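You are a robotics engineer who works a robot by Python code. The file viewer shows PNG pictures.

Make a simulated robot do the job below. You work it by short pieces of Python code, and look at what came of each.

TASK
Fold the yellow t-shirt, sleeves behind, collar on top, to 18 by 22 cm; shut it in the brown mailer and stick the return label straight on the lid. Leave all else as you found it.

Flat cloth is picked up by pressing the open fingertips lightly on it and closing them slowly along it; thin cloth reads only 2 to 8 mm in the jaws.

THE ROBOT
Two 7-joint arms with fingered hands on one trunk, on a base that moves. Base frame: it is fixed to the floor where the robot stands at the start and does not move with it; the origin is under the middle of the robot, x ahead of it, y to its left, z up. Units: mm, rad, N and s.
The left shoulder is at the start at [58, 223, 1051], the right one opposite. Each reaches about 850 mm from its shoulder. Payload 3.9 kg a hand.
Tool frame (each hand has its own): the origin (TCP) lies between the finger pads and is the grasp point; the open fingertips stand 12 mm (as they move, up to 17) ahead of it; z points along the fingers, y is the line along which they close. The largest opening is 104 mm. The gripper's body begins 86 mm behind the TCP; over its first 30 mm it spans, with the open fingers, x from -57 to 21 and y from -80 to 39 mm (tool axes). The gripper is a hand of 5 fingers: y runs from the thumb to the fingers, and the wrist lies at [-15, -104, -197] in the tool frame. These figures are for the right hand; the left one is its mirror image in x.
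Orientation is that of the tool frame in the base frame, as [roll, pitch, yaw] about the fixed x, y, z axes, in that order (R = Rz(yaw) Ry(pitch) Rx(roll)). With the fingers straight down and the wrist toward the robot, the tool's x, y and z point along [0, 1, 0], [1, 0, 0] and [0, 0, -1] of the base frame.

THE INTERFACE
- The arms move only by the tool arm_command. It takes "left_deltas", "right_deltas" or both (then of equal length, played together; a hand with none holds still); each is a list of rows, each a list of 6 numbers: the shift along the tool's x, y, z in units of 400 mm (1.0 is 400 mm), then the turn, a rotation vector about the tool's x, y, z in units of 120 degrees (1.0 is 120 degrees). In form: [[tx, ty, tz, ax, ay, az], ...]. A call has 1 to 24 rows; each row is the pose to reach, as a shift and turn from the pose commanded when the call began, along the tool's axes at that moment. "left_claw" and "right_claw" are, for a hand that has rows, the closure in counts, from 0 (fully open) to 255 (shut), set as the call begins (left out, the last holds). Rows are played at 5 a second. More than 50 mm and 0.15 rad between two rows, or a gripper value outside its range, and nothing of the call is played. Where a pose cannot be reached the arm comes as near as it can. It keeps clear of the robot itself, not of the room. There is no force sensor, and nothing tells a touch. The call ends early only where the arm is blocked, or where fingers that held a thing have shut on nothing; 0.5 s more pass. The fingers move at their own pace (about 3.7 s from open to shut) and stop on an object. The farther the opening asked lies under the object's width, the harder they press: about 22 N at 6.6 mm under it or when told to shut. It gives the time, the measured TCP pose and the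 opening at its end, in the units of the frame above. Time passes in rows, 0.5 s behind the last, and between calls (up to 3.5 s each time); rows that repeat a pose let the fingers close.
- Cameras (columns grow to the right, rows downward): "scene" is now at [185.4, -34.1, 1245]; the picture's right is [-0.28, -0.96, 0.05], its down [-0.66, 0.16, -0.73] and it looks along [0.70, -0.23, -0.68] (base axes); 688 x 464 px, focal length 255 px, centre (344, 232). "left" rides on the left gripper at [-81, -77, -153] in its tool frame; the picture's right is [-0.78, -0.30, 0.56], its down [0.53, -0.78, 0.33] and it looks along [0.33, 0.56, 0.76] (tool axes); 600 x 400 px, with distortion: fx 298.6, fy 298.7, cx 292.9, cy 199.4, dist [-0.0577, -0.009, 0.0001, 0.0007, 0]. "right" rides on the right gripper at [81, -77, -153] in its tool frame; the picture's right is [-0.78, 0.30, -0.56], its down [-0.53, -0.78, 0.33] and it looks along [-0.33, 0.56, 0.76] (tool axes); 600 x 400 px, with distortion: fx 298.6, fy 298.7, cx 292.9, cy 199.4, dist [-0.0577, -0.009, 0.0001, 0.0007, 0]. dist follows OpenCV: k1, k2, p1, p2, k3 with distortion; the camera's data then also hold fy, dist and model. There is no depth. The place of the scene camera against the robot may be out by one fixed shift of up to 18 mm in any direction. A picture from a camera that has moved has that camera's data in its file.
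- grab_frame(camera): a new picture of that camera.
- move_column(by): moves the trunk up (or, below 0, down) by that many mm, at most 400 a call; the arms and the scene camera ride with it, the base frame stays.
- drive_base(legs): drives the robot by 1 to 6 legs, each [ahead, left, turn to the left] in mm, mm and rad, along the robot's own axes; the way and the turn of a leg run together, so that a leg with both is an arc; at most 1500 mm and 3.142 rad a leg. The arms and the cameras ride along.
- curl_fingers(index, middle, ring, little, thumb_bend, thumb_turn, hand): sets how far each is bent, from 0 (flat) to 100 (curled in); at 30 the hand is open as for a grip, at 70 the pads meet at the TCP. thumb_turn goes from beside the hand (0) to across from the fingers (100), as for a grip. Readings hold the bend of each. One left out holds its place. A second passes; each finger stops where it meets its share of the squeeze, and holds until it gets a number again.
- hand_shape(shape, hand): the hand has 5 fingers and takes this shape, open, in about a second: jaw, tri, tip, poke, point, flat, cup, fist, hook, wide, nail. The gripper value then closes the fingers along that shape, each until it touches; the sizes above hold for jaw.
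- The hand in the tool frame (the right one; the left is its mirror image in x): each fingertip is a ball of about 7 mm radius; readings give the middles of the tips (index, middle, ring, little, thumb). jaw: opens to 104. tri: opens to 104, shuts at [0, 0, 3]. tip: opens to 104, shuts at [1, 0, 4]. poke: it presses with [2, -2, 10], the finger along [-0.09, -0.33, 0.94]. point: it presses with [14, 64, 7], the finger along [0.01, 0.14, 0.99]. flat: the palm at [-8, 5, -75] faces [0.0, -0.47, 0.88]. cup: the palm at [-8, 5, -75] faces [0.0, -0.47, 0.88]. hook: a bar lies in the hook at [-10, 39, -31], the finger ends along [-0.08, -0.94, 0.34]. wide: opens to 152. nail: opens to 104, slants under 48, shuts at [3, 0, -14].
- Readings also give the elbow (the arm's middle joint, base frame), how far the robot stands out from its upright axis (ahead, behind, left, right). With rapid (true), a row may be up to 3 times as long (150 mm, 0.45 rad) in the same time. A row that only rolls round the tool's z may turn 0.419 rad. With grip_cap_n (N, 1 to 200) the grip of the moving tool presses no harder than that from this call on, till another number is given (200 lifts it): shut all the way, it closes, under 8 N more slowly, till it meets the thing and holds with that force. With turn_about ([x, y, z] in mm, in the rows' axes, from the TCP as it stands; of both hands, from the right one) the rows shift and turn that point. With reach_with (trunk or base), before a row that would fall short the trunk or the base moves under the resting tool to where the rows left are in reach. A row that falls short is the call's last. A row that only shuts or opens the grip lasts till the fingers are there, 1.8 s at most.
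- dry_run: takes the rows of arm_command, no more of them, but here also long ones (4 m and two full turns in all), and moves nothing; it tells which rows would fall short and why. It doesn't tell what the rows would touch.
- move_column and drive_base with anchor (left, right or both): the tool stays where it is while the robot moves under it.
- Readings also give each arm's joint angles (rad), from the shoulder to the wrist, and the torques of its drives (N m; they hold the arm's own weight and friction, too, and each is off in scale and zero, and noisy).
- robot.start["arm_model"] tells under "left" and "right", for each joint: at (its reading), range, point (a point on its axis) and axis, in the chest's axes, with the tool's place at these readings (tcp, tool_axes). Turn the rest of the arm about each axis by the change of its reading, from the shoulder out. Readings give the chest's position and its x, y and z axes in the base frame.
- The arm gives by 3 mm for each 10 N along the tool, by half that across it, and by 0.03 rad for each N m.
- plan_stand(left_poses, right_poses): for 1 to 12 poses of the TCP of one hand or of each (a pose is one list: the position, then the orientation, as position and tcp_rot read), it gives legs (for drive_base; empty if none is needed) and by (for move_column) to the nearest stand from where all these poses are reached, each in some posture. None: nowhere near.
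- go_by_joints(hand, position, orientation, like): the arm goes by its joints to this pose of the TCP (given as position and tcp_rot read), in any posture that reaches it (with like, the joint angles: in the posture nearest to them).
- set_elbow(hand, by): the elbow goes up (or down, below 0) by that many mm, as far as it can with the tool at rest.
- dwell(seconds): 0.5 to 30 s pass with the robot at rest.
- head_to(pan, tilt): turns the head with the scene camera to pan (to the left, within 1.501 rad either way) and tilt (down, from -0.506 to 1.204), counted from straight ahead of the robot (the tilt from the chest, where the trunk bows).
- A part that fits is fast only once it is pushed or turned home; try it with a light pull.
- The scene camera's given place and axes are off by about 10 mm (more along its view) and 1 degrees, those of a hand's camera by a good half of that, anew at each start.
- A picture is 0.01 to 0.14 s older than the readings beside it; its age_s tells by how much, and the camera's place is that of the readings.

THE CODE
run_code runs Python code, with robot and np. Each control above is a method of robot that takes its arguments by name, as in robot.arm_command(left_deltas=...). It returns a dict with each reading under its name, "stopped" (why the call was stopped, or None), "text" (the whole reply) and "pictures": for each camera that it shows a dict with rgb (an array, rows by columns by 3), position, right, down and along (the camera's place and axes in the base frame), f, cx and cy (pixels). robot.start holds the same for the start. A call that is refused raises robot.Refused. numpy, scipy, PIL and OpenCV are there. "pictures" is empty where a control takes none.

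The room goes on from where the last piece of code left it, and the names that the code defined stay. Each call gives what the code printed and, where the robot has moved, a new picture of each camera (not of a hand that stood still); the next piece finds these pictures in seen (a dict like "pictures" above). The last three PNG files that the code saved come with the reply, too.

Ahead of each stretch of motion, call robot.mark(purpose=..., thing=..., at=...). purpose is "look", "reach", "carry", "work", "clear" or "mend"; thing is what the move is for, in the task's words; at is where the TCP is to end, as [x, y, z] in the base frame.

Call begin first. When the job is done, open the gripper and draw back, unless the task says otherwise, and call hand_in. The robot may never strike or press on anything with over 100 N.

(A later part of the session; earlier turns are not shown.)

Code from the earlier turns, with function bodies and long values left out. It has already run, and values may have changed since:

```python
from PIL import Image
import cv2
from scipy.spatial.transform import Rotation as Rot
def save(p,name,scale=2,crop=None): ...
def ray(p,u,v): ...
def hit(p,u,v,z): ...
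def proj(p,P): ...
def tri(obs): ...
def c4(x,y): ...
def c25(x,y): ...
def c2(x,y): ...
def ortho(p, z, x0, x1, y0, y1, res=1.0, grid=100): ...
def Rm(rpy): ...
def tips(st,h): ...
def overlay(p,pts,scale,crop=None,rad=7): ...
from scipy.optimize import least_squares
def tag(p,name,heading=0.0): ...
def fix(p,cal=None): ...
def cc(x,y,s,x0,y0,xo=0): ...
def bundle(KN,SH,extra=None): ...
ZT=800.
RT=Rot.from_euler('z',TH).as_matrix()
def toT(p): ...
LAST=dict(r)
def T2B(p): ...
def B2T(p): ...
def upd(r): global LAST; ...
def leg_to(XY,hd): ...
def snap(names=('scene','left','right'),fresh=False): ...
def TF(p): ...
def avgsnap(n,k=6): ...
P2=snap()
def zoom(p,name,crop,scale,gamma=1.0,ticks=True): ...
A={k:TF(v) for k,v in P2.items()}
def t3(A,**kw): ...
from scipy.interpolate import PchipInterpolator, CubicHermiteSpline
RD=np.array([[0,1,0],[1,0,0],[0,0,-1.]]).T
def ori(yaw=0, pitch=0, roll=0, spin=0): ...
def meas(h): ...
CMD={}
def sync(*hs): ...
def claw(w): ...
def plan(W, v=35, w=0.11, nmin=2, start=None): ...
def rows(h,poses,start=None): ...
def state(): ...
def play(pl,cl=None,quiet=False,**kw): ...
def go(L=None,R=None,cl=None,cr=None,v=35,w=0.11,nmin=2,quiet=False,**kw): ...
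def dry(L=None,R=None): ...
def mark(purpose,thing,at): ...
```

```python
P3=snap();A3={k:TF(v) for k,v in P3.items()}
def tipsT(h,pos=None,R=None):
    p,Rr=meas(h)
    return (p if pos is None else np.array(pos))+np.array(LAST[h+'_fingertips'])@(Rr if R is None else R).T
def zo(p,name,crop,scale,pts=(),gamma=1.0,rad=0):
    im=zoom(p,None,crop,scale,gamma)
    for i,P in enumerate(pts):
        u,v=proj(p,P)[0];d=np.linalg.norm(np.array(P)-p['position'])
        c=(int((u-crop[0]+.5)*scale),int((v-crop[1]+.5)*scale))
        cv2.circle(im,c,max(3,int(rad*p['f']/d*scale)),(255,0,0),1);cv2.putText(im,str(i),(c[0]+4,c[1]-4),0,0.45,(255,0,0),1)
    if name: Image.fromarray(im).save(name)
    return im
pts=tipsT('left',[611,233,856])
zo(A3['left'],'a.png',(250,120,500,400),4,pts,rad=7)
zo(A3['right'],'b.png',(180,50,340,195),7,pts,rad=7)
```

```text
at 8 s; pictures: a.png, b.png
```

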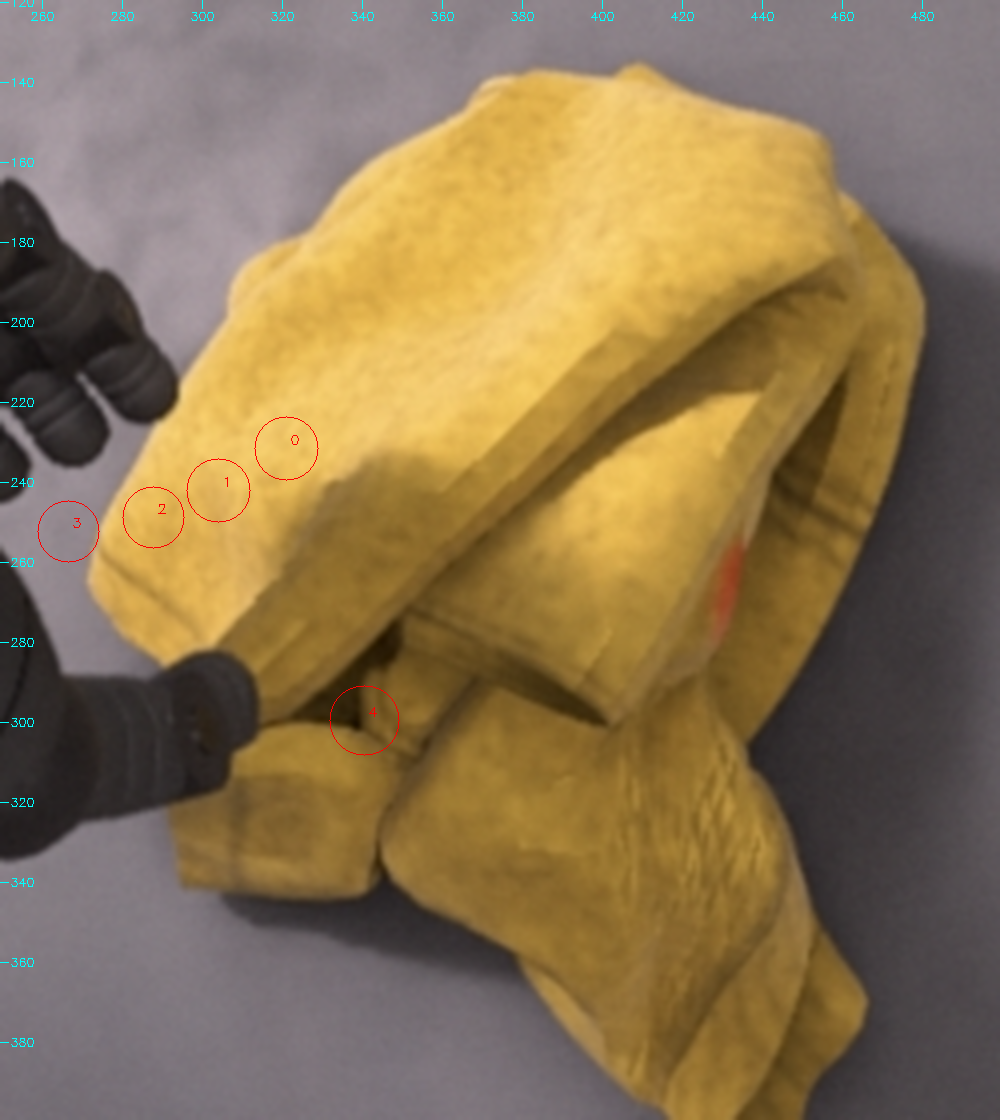

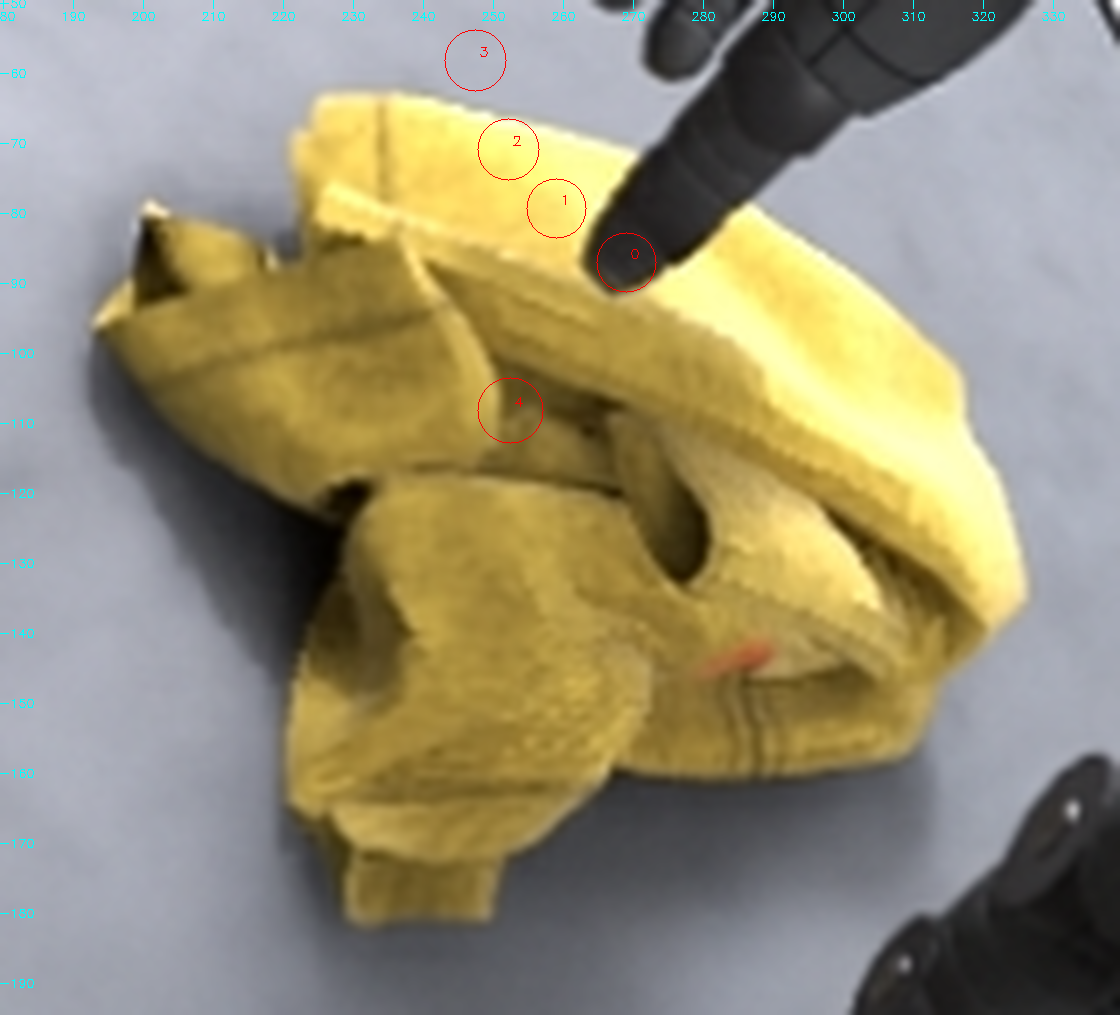

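```python
r=go(L=[([609,235,856],ori(42))],v=20,quiet=True)
def hold(hs,n=1): return {h:[CMD[h]]*n for h in hs}
r=play(hold(['left'],1),{'left':255})
print(LAST['left_fingertips'],LAST['left_bend'])
```

```text
NOTE ["left joints allow a turn about the tool's z of: [3.142, -1.222]"]
NOTE ["left joints allow a turn about the tool's z of: [3.142, -1.222]"]
left [607.9 235.7 857.7] err [-1.1  0.7  1.7] rot err 0.006 w 0.0 q [ 1.8   0.24 -1.64  1.48  1.03 -1.76  1.91] elb [ 397.  456. 1069.]
right [ 448.7   21.6 1000.9] err [-1.3  1.6  0.9] rot err 0.003 w 50.0 q [ 1.99  1.01 -1.32  2.15 -1.51  1.31 -2.63] elb [ 258. -318. 1103.]
t 11.6 chest [  38.  172. 1057.] [-176.0, 216.0]
[[-5.8, 3.6, 4.8], [10.7, 4.5, 3.7], [27.2, 0.0, 1.2], [42.5, 1.6, -11.9], [-0.3, -9.6, 4.5]] [69.0, 71.0, 72.0, 72.0, 70.0, 100.0]
at 12 s; pictures: scene, left
```

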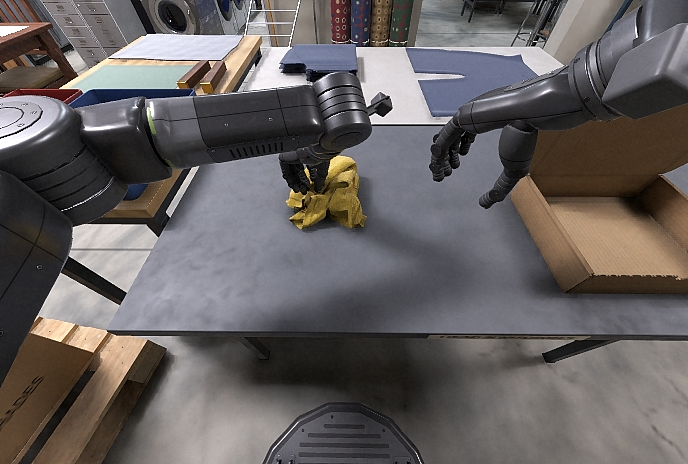

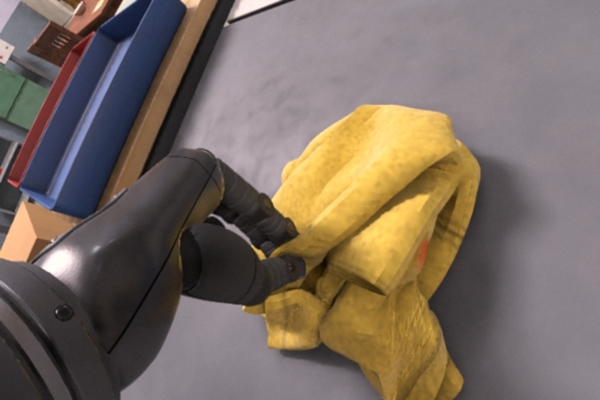

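```python
def play(pl,cl=None,quiet=False,**kw):
    hs=list(pl);N=len(pl[hs[0]]);k=-(-N//24);sz=-(-N//k)
    for i in range(0,N,sz):
        a=dict(kw)
        for h in hs:
            a[h+'_deltas']=rows(h,pl[h][i:i+sz])
            if cl and h in cl and i==0: a[h+'_claw']=cl[h]
        r=upd(robot.arm_command(**a))
        for h in hs: CMD[h]=pl[h][i:i+sz][-1]
        extra=[l for l in r['text'].split('\n') if not any(l.startswith(s) for s in ('time','left_','right_','trunk tr','robot x','stands','chest','head pan','left joints allow','right joints allow'))]
        if extra: print('NOTE',extra)
        if r.get('stopped') or any(np.linalg.norm(meas(h)[0]-CMD[h][0])>15 for h in hs):
            print('halted at chunk',i);state();raise RuntimeError('halt')
    if not quiet: state()
    return r
mark('work','yellow t-shirt',[600,340,1000])
r=go(L=[([607,255,910],ori(35)),([600,340,1000],ori(0,10))],v=25)
```

```text
left [ 599.4  341.9 1000.9] err [-0.6  1.9  0.9] rot err 0.004 w 0.0 q [ 1.99  0.79 -1.49  1.87  1.09 -1.38  1.11] elb [ 312.  614. 1116.]
right [ 448.6   22.5 1001. ] err [-1.4  2.5  1. ] rot err 0.003 w 50.0 q [ 1.99  1.01 -1.33  2.15 -1.51  1.3  -2.63] elb [ 258. -318. 1104.]
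t 14.7 chest [  38.  173. 1058.] [-176.0, 216.0]
at 15 s; pictures: scene, left
```

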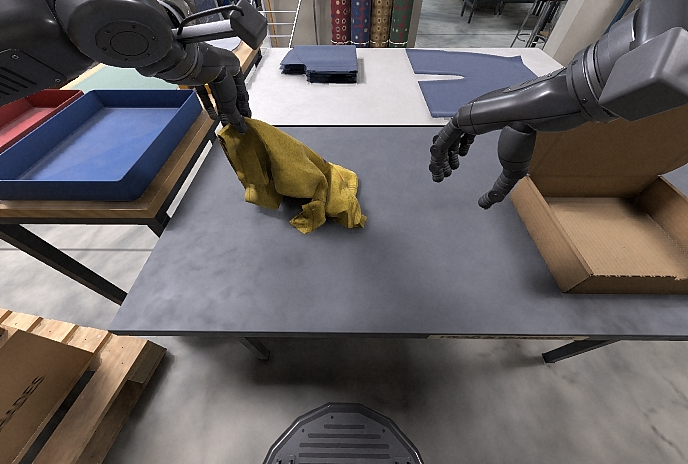

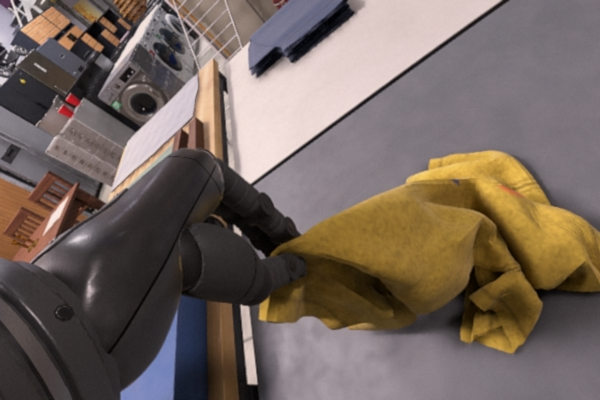

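```python
P4=snap(fresh=True);A4={k:TF(v) for k,v in P4.items()}
zo(A4['left'],'a.png',(240,130,600,370),4,gamma=0.8)
zo(A4['right'],'b.png',(140,0,360,200),6,gamma=0.8)
zo(A4['scene'],'c.png',(200,100,380,245),7,gamma=0.8)
```

```text
at 15 s; pictures: a.png, b.png, c.png
```

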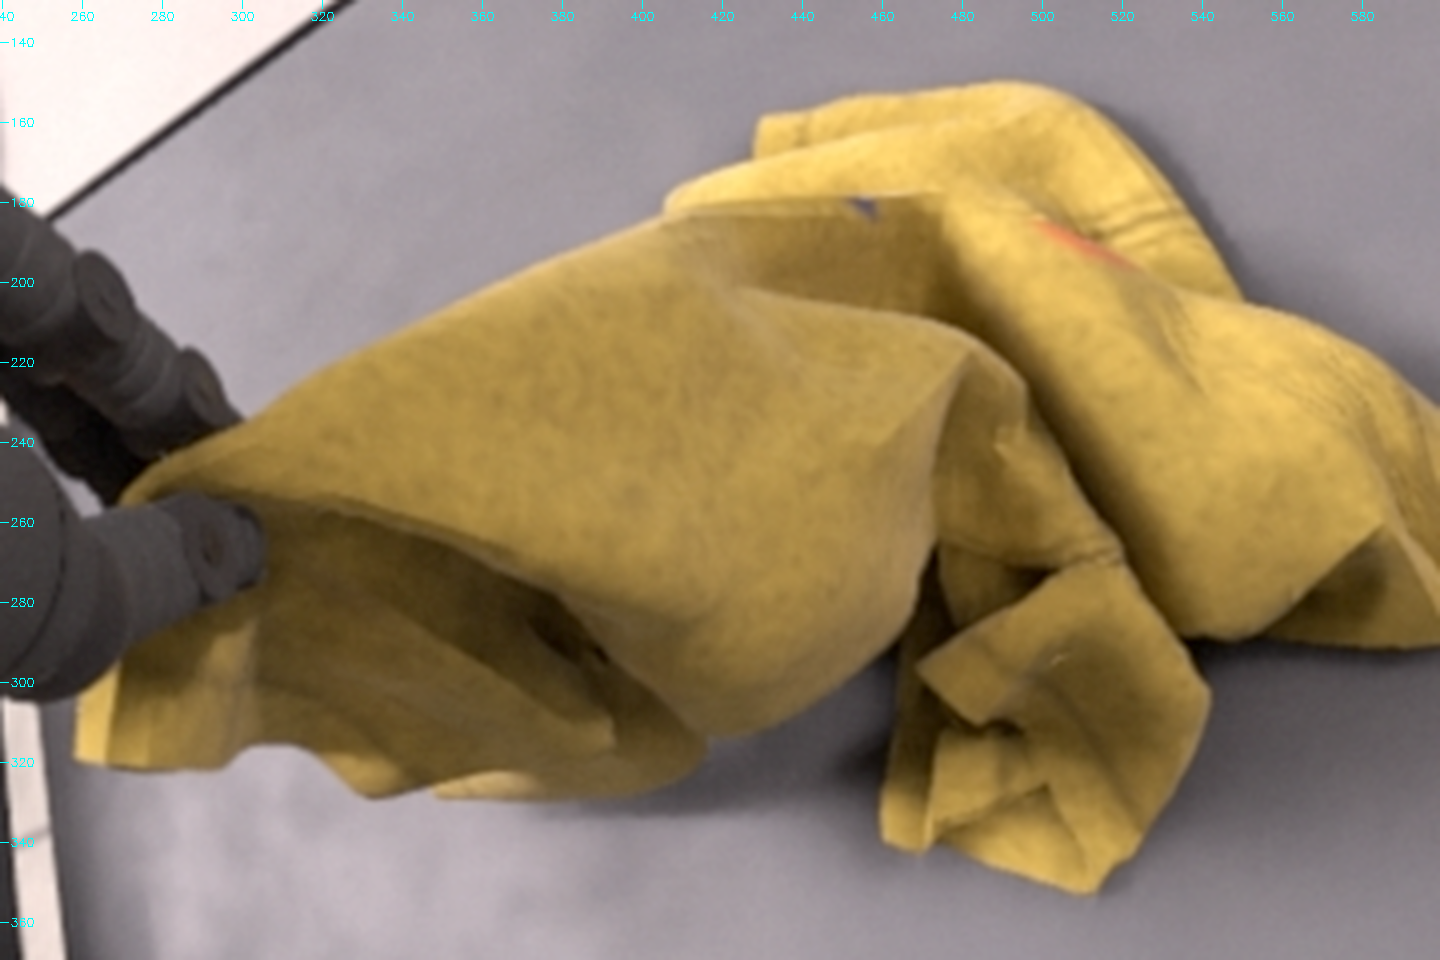

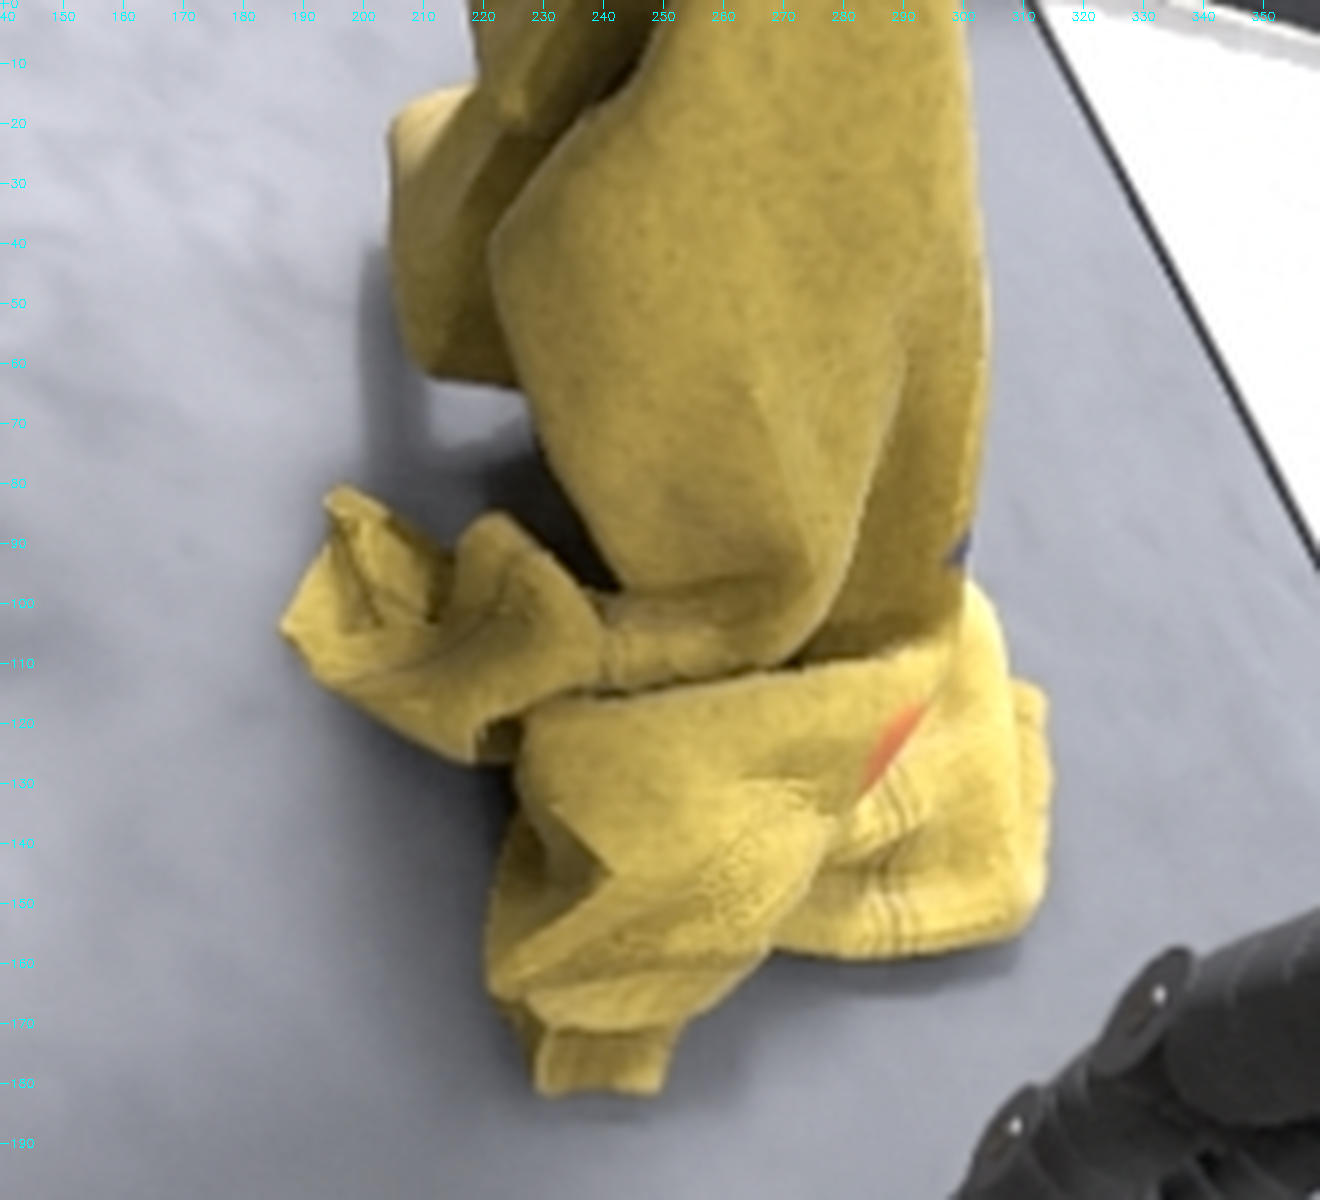

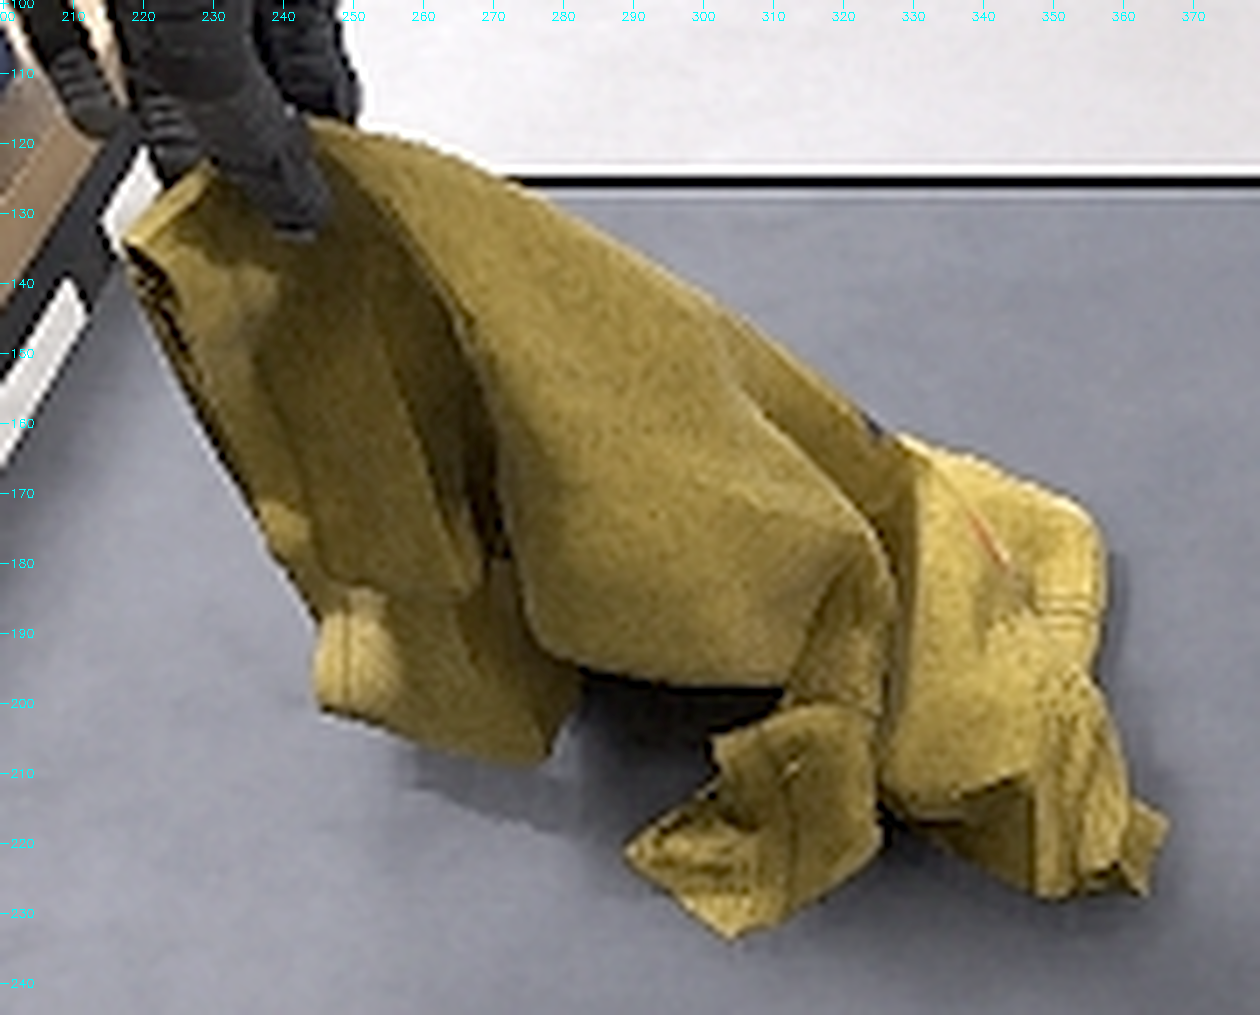

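```python
print('hem top corner',t3(A4,left=(259,319),scene=(217,134)))
print('hem low',t3(A4,left=(348,328),scene=(245,201),right=(205,20)))
print('low fold',t3(A4,left=(416,316),scene=(278,208),right=(211,62)))
print('hem mid',t3(A4,left=(332,329),scene=(240,180)))
print('sleeveA tip',t3(A4,left=(513,352),scene=(304,234),right=(186,104)))
print('sleeveA tip2',t3(A4,left=(466,342),scene=(289,221),right=(195,81)))
print('sleeveA seam',t3(A4,left=(520,269),scene=(325,201),right=(241,114)))
print('sleeveB end',t3(A4,left=(430,159),right=(313,115)))
print('sleeveB seam',t3(A4,left=(533,184),scene=(357,188),right=(288,158)))
print('blue',t3(A4,left=(456,181),scene=(324,160.5),right=(299,92)))
Image.fromarray(ortho(A4['right'],ZT+15,450,850,50,450,0.4,50)).save('b.png')
```

```text
hem top corner (array([ 567. ,  372.6, 1000. ]), [0.9, 0.9])
hem low (array([599.1, 392.9, 822. ]), [1.4, 2.8, 1.6])
low fold (array([583.7, 318.8, 815. ]), [1.4, 2.4, 1.3])
hem mid (array([580. , 374.9, 895.9]), [2.2, 2.2])
sleeveA tip (array([524.2, 256.9, 801.3]), [0.8, 2.4, 1.9])
sleeveA tip2 (array([545.4, 287.5, 814.4]), [0.8, 0.8, 0.5])
sleeveA seam (array([576.6, 213.7, 841.3]), [2.5, 2.4, 0.6])
sleeveB end (array([750.9, 215.8, 811.6]), [0.9, 0.9])
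sleeveB seam (array([655.3, 146.5, 806.7]), [2.9, 4.5, 1.7])
blue (array([657.7, 217. , 883.3]), [0.9, 1.3, 0.7])
at 15 s; pictures: b.png
```

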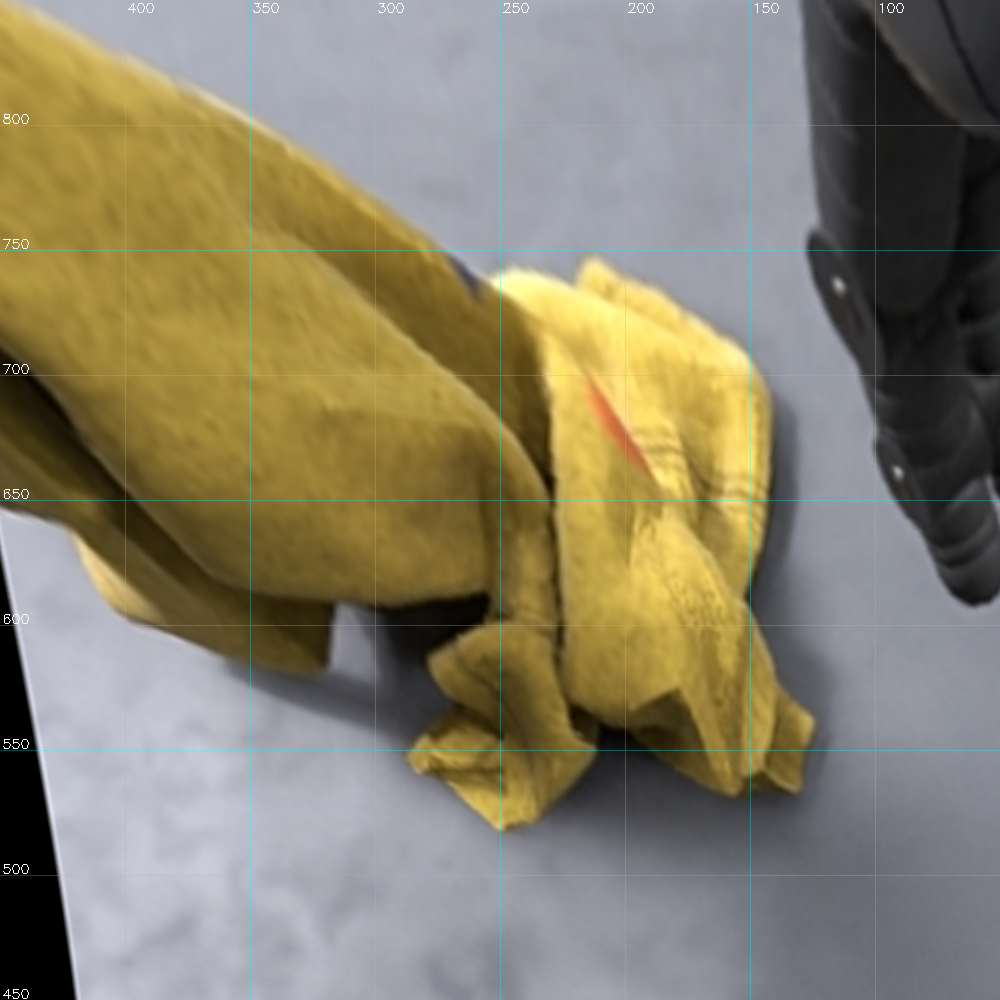

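```python
mark('work','yellow t-shirt',[600,240,1340])
r=upd(robot.move_column(by=200));sync();state();print(LAST['chest axes'])
dry(L=[([600,240,1340],ori(0,30))])
r=go(L=[([600,240,1340],ori(0,30))],v=25)
```

```text
left [ 599.2  341.2 1200.3] err [0. 0. 0.] rot err 0.000 w 0.0 q [ 1.4   0.61 -0.95  1.69  0.8  -1.58  0.83] elb [ 305.  569. 1226.]
right [ 448.8   22.  1200.3] err [0. 0. 0.] rot err 0.000 w 50.0 q [ 1.5   0.88 -1.    2.   -1.66  1.46 -2.74] elb [ 251. -292. 1256.]
t 18.0 chest [ -10.  172. 1261.] [-376.0, 16.0]
[[0.9382, 0.3462, -0.0034], [-0.3462, 0.9382, 0.0003], [0.0033, 0.0009, 1.0]]
every row is in reach
left fingertips at the last pose, as now bent (base frame): [[488.0, 430.0, 1339.0], [481.0, 445.0, 1339.0], [471.0, 458.0, 1340.0], [461.0, 471.0, 1352.0], [474.0, 431.0, 1334.0]]
left [ 600.   240.  1340.3] err [-0.   0.   0.3] rot err 0.002 w 0.0 q [ 1.63  0.37 -1.    1.68  0.58 -1.63  0.96] elb [ 339.  497. 1291.]
right [ 448.7   21.5 1200.8] err [-0.1 -0.5  0.5] rot err 0.000 w 50.0 q [ 1.5   0.88 -1.    2.   -1.66  1.46 -2.74] elb [ 251. -292. 1256.]
t 21.1 chest [ -10.  172. 1261.] [-376.0, 16.0]
at 21 s; pictures: scene, right, left
```

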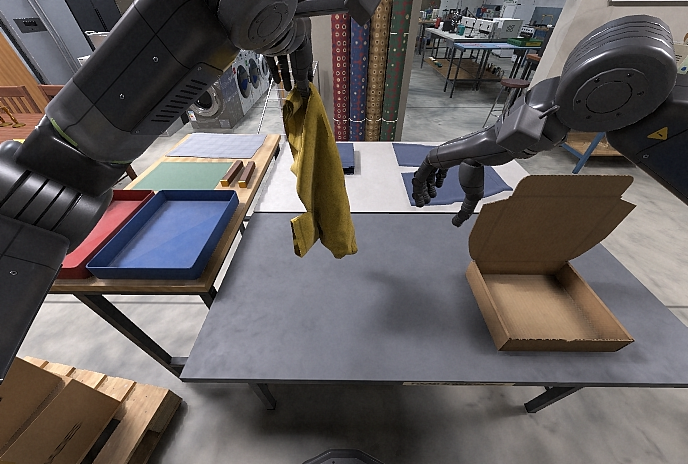

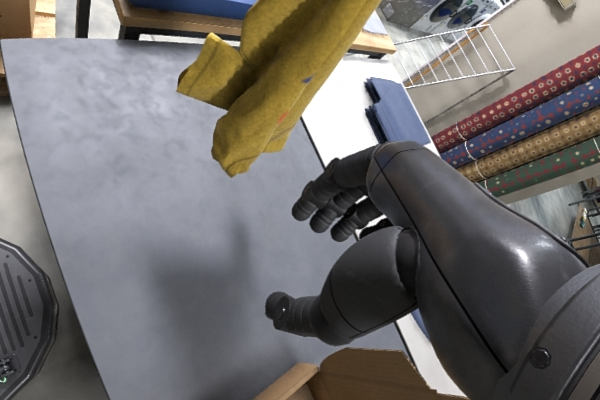

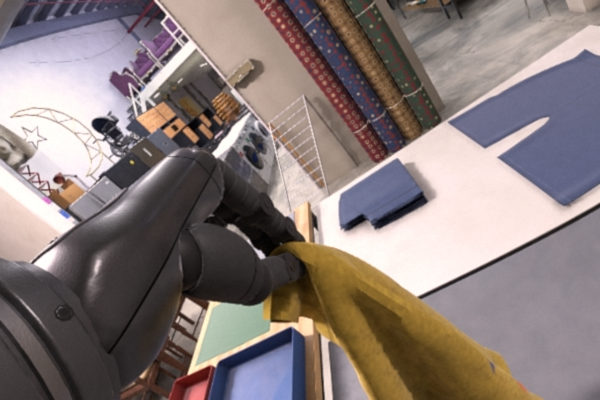

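```python
P5=snap(fresh=True);A5={k:TF(v) for k,v in P5.items()}
zo(A5['left'],'a.png',(240,220,560,400),4,gamma=0.7)
zo(A5['right'],'b.png',(160,0,390,190),6,gamma=0.7)
zo(A5['scene'],'c.png',(260,70,380,270),6,gamma=0.6)
```

```text
at 25 s; pictures: a.png, b.png, c.png
```

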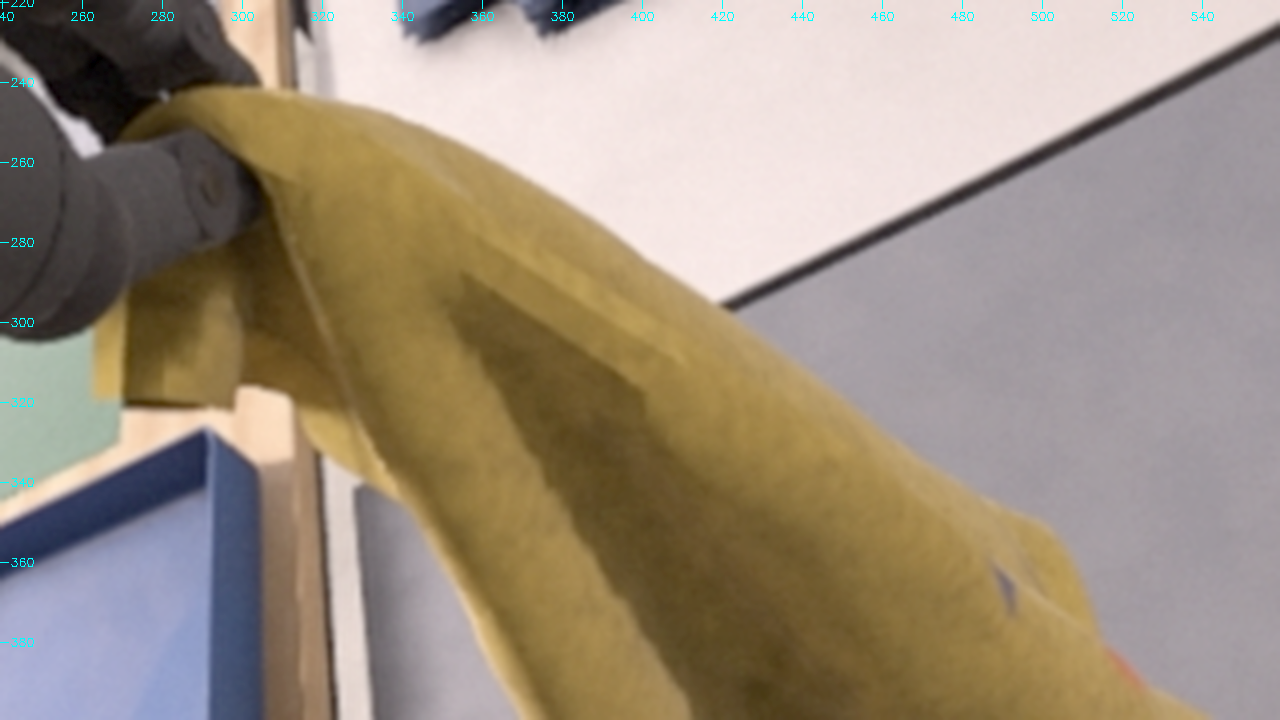

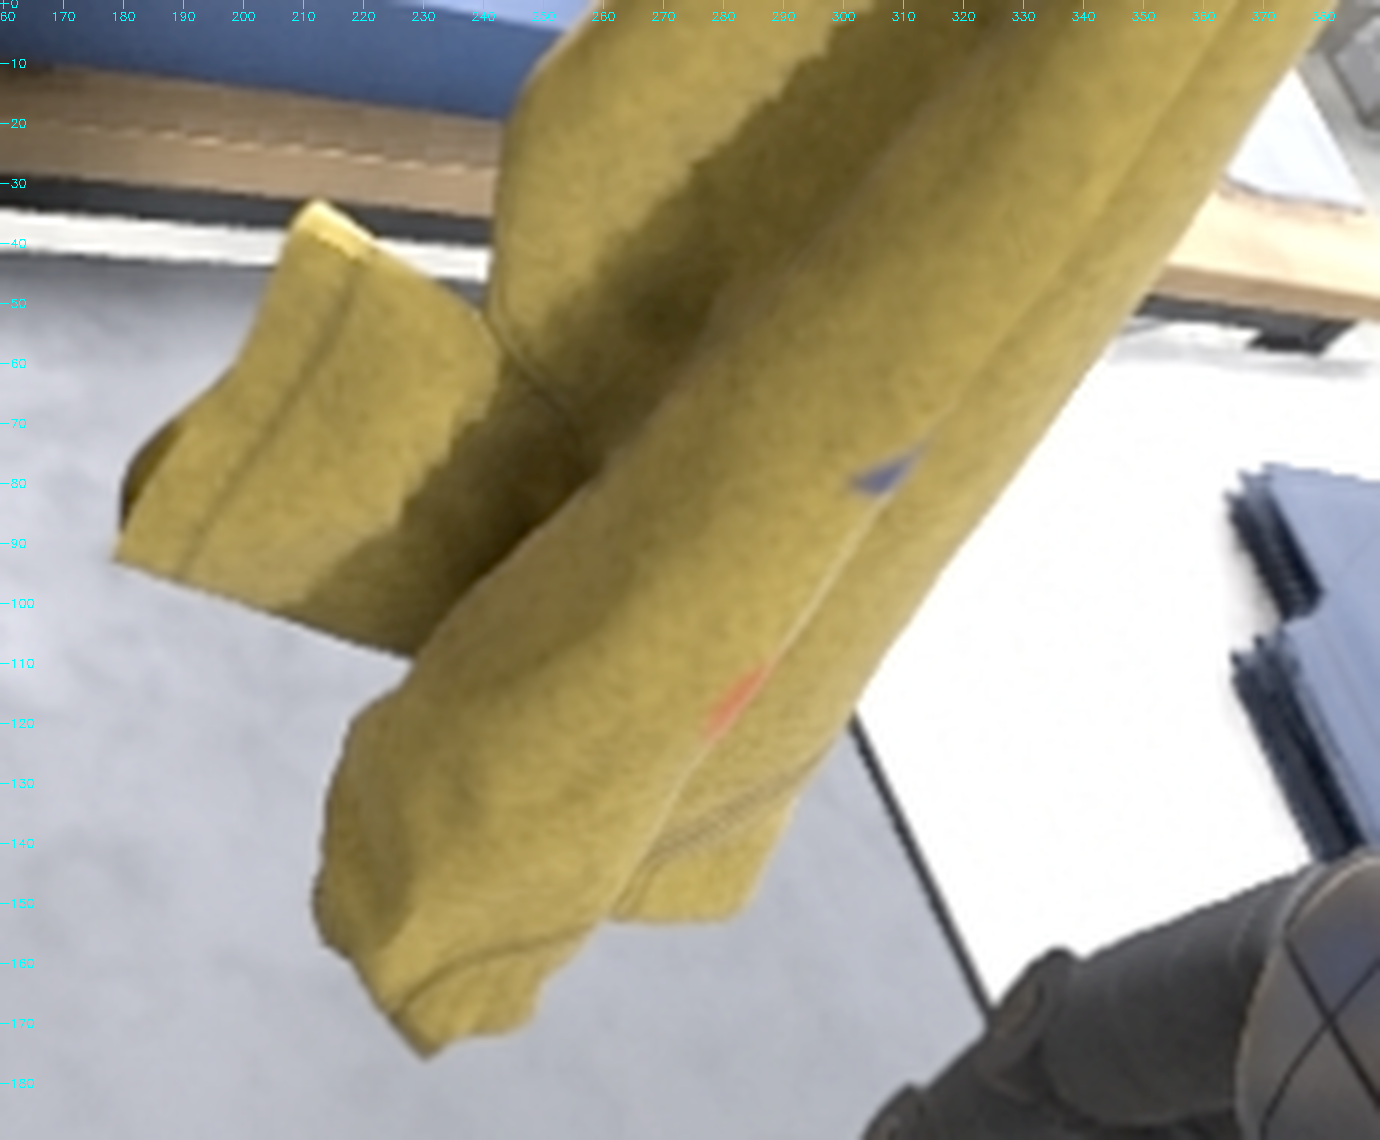

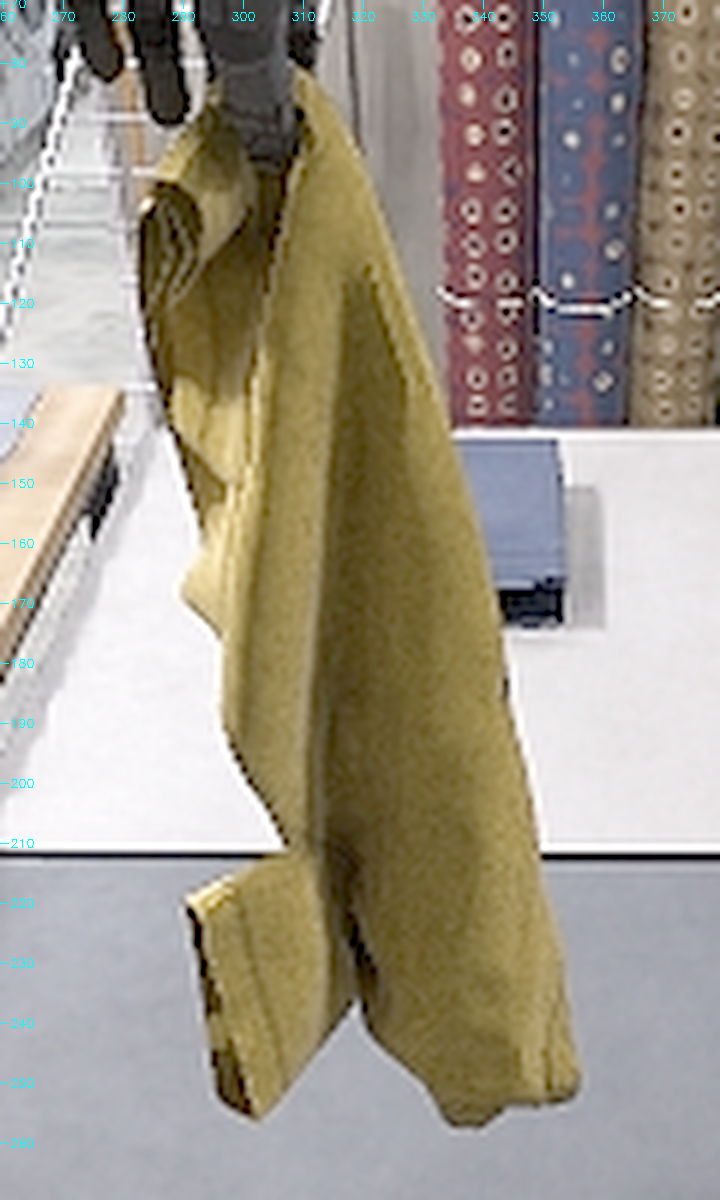

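```python
print('sleeve underarm corner',t3(A5,scene=(290.5,220),right=(212,34)))
print('sleeve outer corner',t3(A5,scene=(302,256),right=(179,93)))
print('stitch low',t3(A5,scene=(307.5,249),right=(189,96.5)))
print('armpit',t3(A5,scene=(308,211),right=(241,52)))
print('sleeve top occl',t3(A5,scene=(319,236.5),right=(229,108.5)))
print('collar low',t3(A5,scene=(355,251),right=(231,175)))
print('low2',t3(A5,scene=(337,257),right=(212,151)))
print('blue',t3(A5,scene=(344,184),right=(307,79),left=(491,367)))
print('side bend',t3(A5,scene=(297,192),right=(245,17)))
print(A5['scene']['position'],A5['right']['position'])
```

```text
sleeve underarm corner (array([ 534.2,  283.6, 1105.6]), [0.1, 0.1])
sleeve outer corner (array([ 513.1,  266.4, 1016.7]), [0.5, 0.5])
stitch low (array([ 518.6,  252.1, 1031.6]), [2.4, 2.4])
armpit (array([ 552. ,  248.1, 1117.2]), [1.1, 1.1])
sleeve top occl (array([ 573.2,  232.9, 1022.5]), [0.6, 0.6])
collar low (array([551.3, 144.9, 994.5]), [0.1, 0.1])
low2 (array([543.5, 189.4, 982.6]), [1.2, 1.2])
blue (array([ 573.4,  173.5, 1169.6]), [1.8, 0.4, 2.0])
side bend (array([ 547.3,  263.2, 1160. ]), [5.8, 5.8])
[ 123.12  166.73 1447.34] [ 336.95   35.29 1353.19]
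at 25 s; pictures: none, as the robot has not moved
```

```python
AM=robot.start['arm_model']
def fk(h,q,chest=None):
    m=AM[h];R=np.eye(3);t=np.zeros(3);pts=[]
    for i in range(7):
        a=np.array(m['axis'][i]);p=np.array(m['point'][i]);pts.append(R@p+t)
        Ri=Rot.from_rotvec(a/np.linalg.norm(a)*(q[i]-m['at'][i])).as_matrix()
        t=R@(p-Ri@p)+t;R=R@Ri
    cp,cR=chest or chestT()
    return cp+cR@(R@np.array(m['tcp'])+t),cR@R@np.array(m['tool_axes']).T,np.array([cp+cR@x for x in pts])
def chestT(): return B2T(LAST['chest position']),RT.T@np.array(LAST['chest axes']).T
def ik(h,p,R,q0=None,chest=None):
    q0=np.array(LAST[h+'_joint angles'] if q0 is None else q0);rg=np.array(AM[h]['range']);ch=chest or chestT()
    lo,hi=rg[:,0]+0.03,rg[:,1]-0.03;q0=np.clip(q0,lo+1e-3,hi-1e-3);mid=(lo+hi)/2
    def f(q):
        P,Rr,_=fk(h,q,ch)
        return np.concatenate([P-p,200*Rot.from_matrix(R.T@Rr).as_rotvec(),0.6*(q-q0),2.5*((q-mid)/(hi-mid))**6])
    s=least_squares(f,q0,bounds=(lo,hi),max_nfev=60);P,Rr,pts=fk(h,s.x,ch)
    return s.x,np.linalg.norm(s.fun[:6]),pts
def ikpath(h,W,chest=None,q0=None,verbose=True,start=None):
    q=np.array(LAST[h+'_joint angles'] if q0 is None else q0);cur=start or CMD[h];rg=np.array(AM[h]['range'])
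    for p,R in W:
        p=cur[0] if p is None else np.array(p,float);R=cur[1] if R is None else R
        rv=Rot.from_matrix(cur[1].T@R).as_rotvec();n=int(max(np.linalg.norm(p-cur[0])/120,np.linalg.norm(rv)/0.4))+1;em=0
        for k in range(1,n+1):
            q,e,pts=ik(h,cur[0]+(p-cur[0])*k/n,cur[1]@Rot.from_rotvec(rv*k/n).as_matrix(),q,chest);em=max(em,e)
        cur=(p,R);mg=np.minimum(q-rg[:,0],rg[:,1]-q)
        if verbose: print(h,p.round(),'err %.1f'%em,'q',q.round(2),'margin %.2f j%d'%(mg.min(),mg.argmin()+1),'elb',pts[3].round(),'wr',pts[6].round())
    return q
for h in ('left','right'):
    P,R,_=fk(h,LAST[h+'_joint angles']);print(P-meas(h)[0],Rot.from_matrix(R.T@meas(h)[1]).magnitude())
def axes(z,y):
    z=np.array(z,float);z/=np.linalg.norm(z);y=np.array(y,float);y-=z*(y@z);y/=np.linalg.norm(y);return np.stack([np.cross(y,z),y,z],1)
def shakeR(hd,down):
    a=np.radians(hd);d=np.radians(down)
    return axes([np.cos(a)*np.cos(d),np.sin(a)*np.cos(d),-np.sin(d)],[np.sin(a),-np.cos(a),0])
ikpath('left',[([620,200,1280],ori(45,30))])
ikpath('left',[([620,160,1280],ori(35,30))])
for hd,dn,Y in ((10,20,150),(0,20,120),(10,35,150),(-10,30,120)):
    ikpath('right',[([480,Y-10,1030],shakeR(hd,dn)),([570,Y,975],None),([560,20,1280],ori(0,30))])
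```

```text
[-1.95  2.2   0.79] 0.0020035095344951436
[-1.9   0.4   1.38] 0.0031197410914344894
left [ 620.  200. 1280.] err 0.0 q [ 2.13 -0.16 -2.03  1.04  1.18 -1.74  1.78] margin 0.24 j2 elb [ 305.  327. 1423.] wr [ 512.  113. 1377.]
left [ 620.  160. 1280.] err 0.0 q [ 2.1  -0.15 -1.92  1.09  1.08 -1.67  1.72] margin 0.25 j2 elb [ 310.  328. 1416.] wr [ 498.   93. 1377.]
right [ 480.  140. 1030.] err 2.9 q [ 1.79 -0.2  -2.38  1.9  -2.24  1.87  0.96] margin 0.14 j6 elb [ 342.   28. 1316.] wr [ 321.  184. 1068.]
right [570. 150. 975.] err 0.0 q [ 1.54 -0.11 -2.33  1.49 -2.54  1.74  0.67] margin 0.24 j3 elb [ 352.   -1. 1236.] wr [ 411.  194. 1013.]
right [ 560.   20. 1280.] err 0.1 q [ 2.15  0.78 -1.82  2.01 -2.27  1.2  -1.73] margin 0.51 j4 elb [ 237. -267. 1393.] wr [ 421.    5. 1377.]
right [ 480.  110. 1030.] err 0.3 q [ 1.8  -0.21 -2.4   1.85 -2.08  1.88  1.03] margin 0.12 j6 elb [ 341.   32. 1320.] wr [ 331.  181. 1068.]
right [570. 120. 975.] err 0.0 q [ 1.53 -0.12 -2.32  1.43 -2.42  1.81  0.7 ] margin 0.20 j6 elb [ 351.    2. 1233.] wr [ 421.  191. 1013.]
right [ 560.   20. 1280.] err 0.1 q [ 2.15  0.78 -1.81  2.01 -2.27  1.21 -1.73] margin 0.51 j4 elb [ 237. -267. 1392.] wr [ 421.    5. 1377.]
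right [ 480.  140. 1030.] err 0.1 q [ 1.86 -0.1  -2.27  1.91 -2.11  1.75  0.69] margin 0.26 j6 elb [ 343.   -1. 1340.] wr [ 335.  187. 1106.]
right [570. 150. 975.] err 0.0 q [ 1.59 -0.05 -2.21  1.52 -2.38  1.66  0.4 ] margin 0.35 j6 elb [ 355.  -19. 1255.] wr [ 425.  197. 1051.]
right [ 560.   20. 1280.] err 0.0 q [ 2.15  0.78 -1.81  2.01 -2.27  1.21 -1.73] margin 0.51 j4 elb [ 237. -267. 1392.] wr [ 421.    5. 1377.]
right [ 480.  110. 1030.] err 0.1 q [ 1.84 -0.21 -2.31  1.73 -1.84  1.84  0.88] margin 0.17 j6 elb [ 338.   32. 1331.] wr [ 354.  205. 1094.]
right [570. 120. 975.] err 0.0 q [ 1.54 -0.16 -2.24  1.28 -2.18  1.81  0.56] margin 0.20 j6 elb [ 349.   18. 1240.] wr [ 444.  215. 1039.]
right [ 560.   20. 1280.] err 0.0 q [ 2.15  0.78 -1.81  2.01 -2.27  1.2  -1.73] margin 0.51 j4 elb [ 237. -267. 1392.] wr [ 421.    5. 1377.]
at 25 s; pictures: none, as the robot has not moved
```

```python
Lw=[([610,220,1300],ori(52,30))];Rw=[([452,128,1066],shakeR(20,30))]
ikpath('left',Lw);ikpath('right',Rw+[([562,172,997],None)])
r=dry(L=Lw+[(None,None)],R=Rw+[([562,172,997],None)])
if 'every row is in reach' in r['text']:
    mark('reach','yellow t-shirt sleeve',[562,172,997])
    r=go(L=Lw,R=Rw,v=30,w=0.12)
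```

```text
left [ 610.  220. 1300.] err 0.1 q [ 2.18 -0.19 -2.1   0.98  1.3  -1.79  1.79] margin 0.21 j2 elb [ 295.  318. 1436.] wr [ 513.  120. 1397.]
right [ 452.  128. 1066.] err 0.1 q [ 1.99 -0.06 -2.32  2.18 -2.24  1.74  0.81] margin 0.25 j3 elb [ 332.  -15. 1381.] wr [ 296.  147. 1130.]
right [562. 172. 997.] err 0.0 q [ 1.65 -0.03 -2.26  1.65 -2.52  1.62  0.46] margin 0.31 j3 elb [ 355.  -25. 1275.] wr [ 406.  191. 1061.]
every row is in reach
left fingertips at the last pose, as now bent (base frame): [[504.0, 422.0, 1299.0], [487.0, 426.0, 1299.0], [470.0, 426.0, 1300.0], [454.0, 426.0, 1312.0], [494.0, 412.0, 1294.0]]
right fingertips at the last pose, as now bent (base frame): [[494.0, 335.0, 1001.0], [487.0, 329.0, 986.0], [479.0, 321.0, 974.0], [466.0, 308.0, 966.0], [449.0, 382.0, 996.0]]
left [ 609.6  220.7 1300.7] err [-0.4  0.7  0.7] rot err 0.006 w 0.0 q [ 1.97 -0.1  -1.67  1.    0.81 -2.01  1.66] elb [ 328.  343. 1385.]
right [ 451.2  127.6 1067. ] err [-0.8 -0.4  1. ] rot err 0.004 w 50.0 q [ 1.72  0.14 -2.09  2.19 -2.48  2.01  0.55] elb [ 352.  -79. 1299.]
t 28.9 chest [  -9.  172. 1261.] [-376.0, 16.0]
at 29 s; pictures: scene, right, left
```

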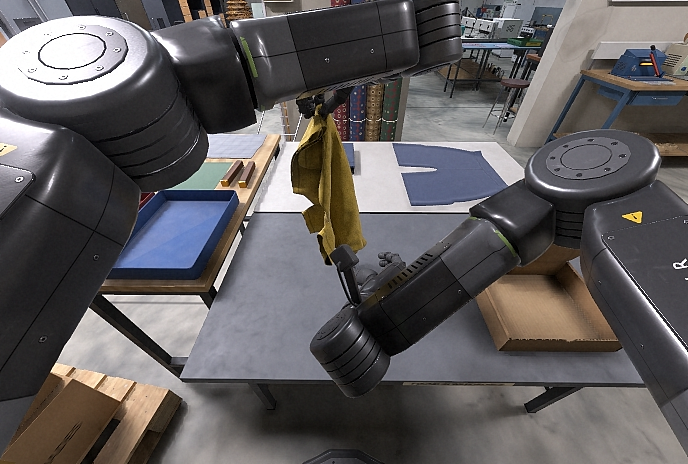

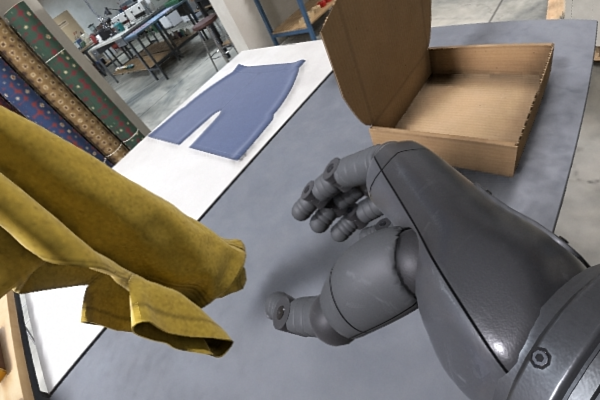

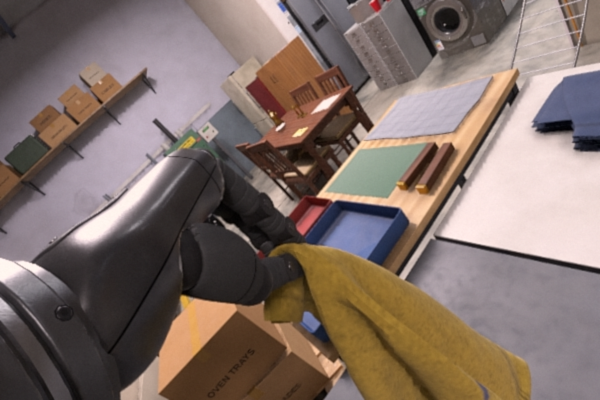

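```python
P6=snap(fresh=True);A6={k:TF(v) for k,v in P6.items()}
zo(A6['right'],'b.png',(0,150,300,400),4,gamma=0.7)
zo(A6['scene'],'c.png',(270,100,390,280),6,gamma=0.6)
print(A6['right']['position'])
```

```text
[ 339.26  167.84 1214.15]
at 30 s; pictures: b.png, c.png
```

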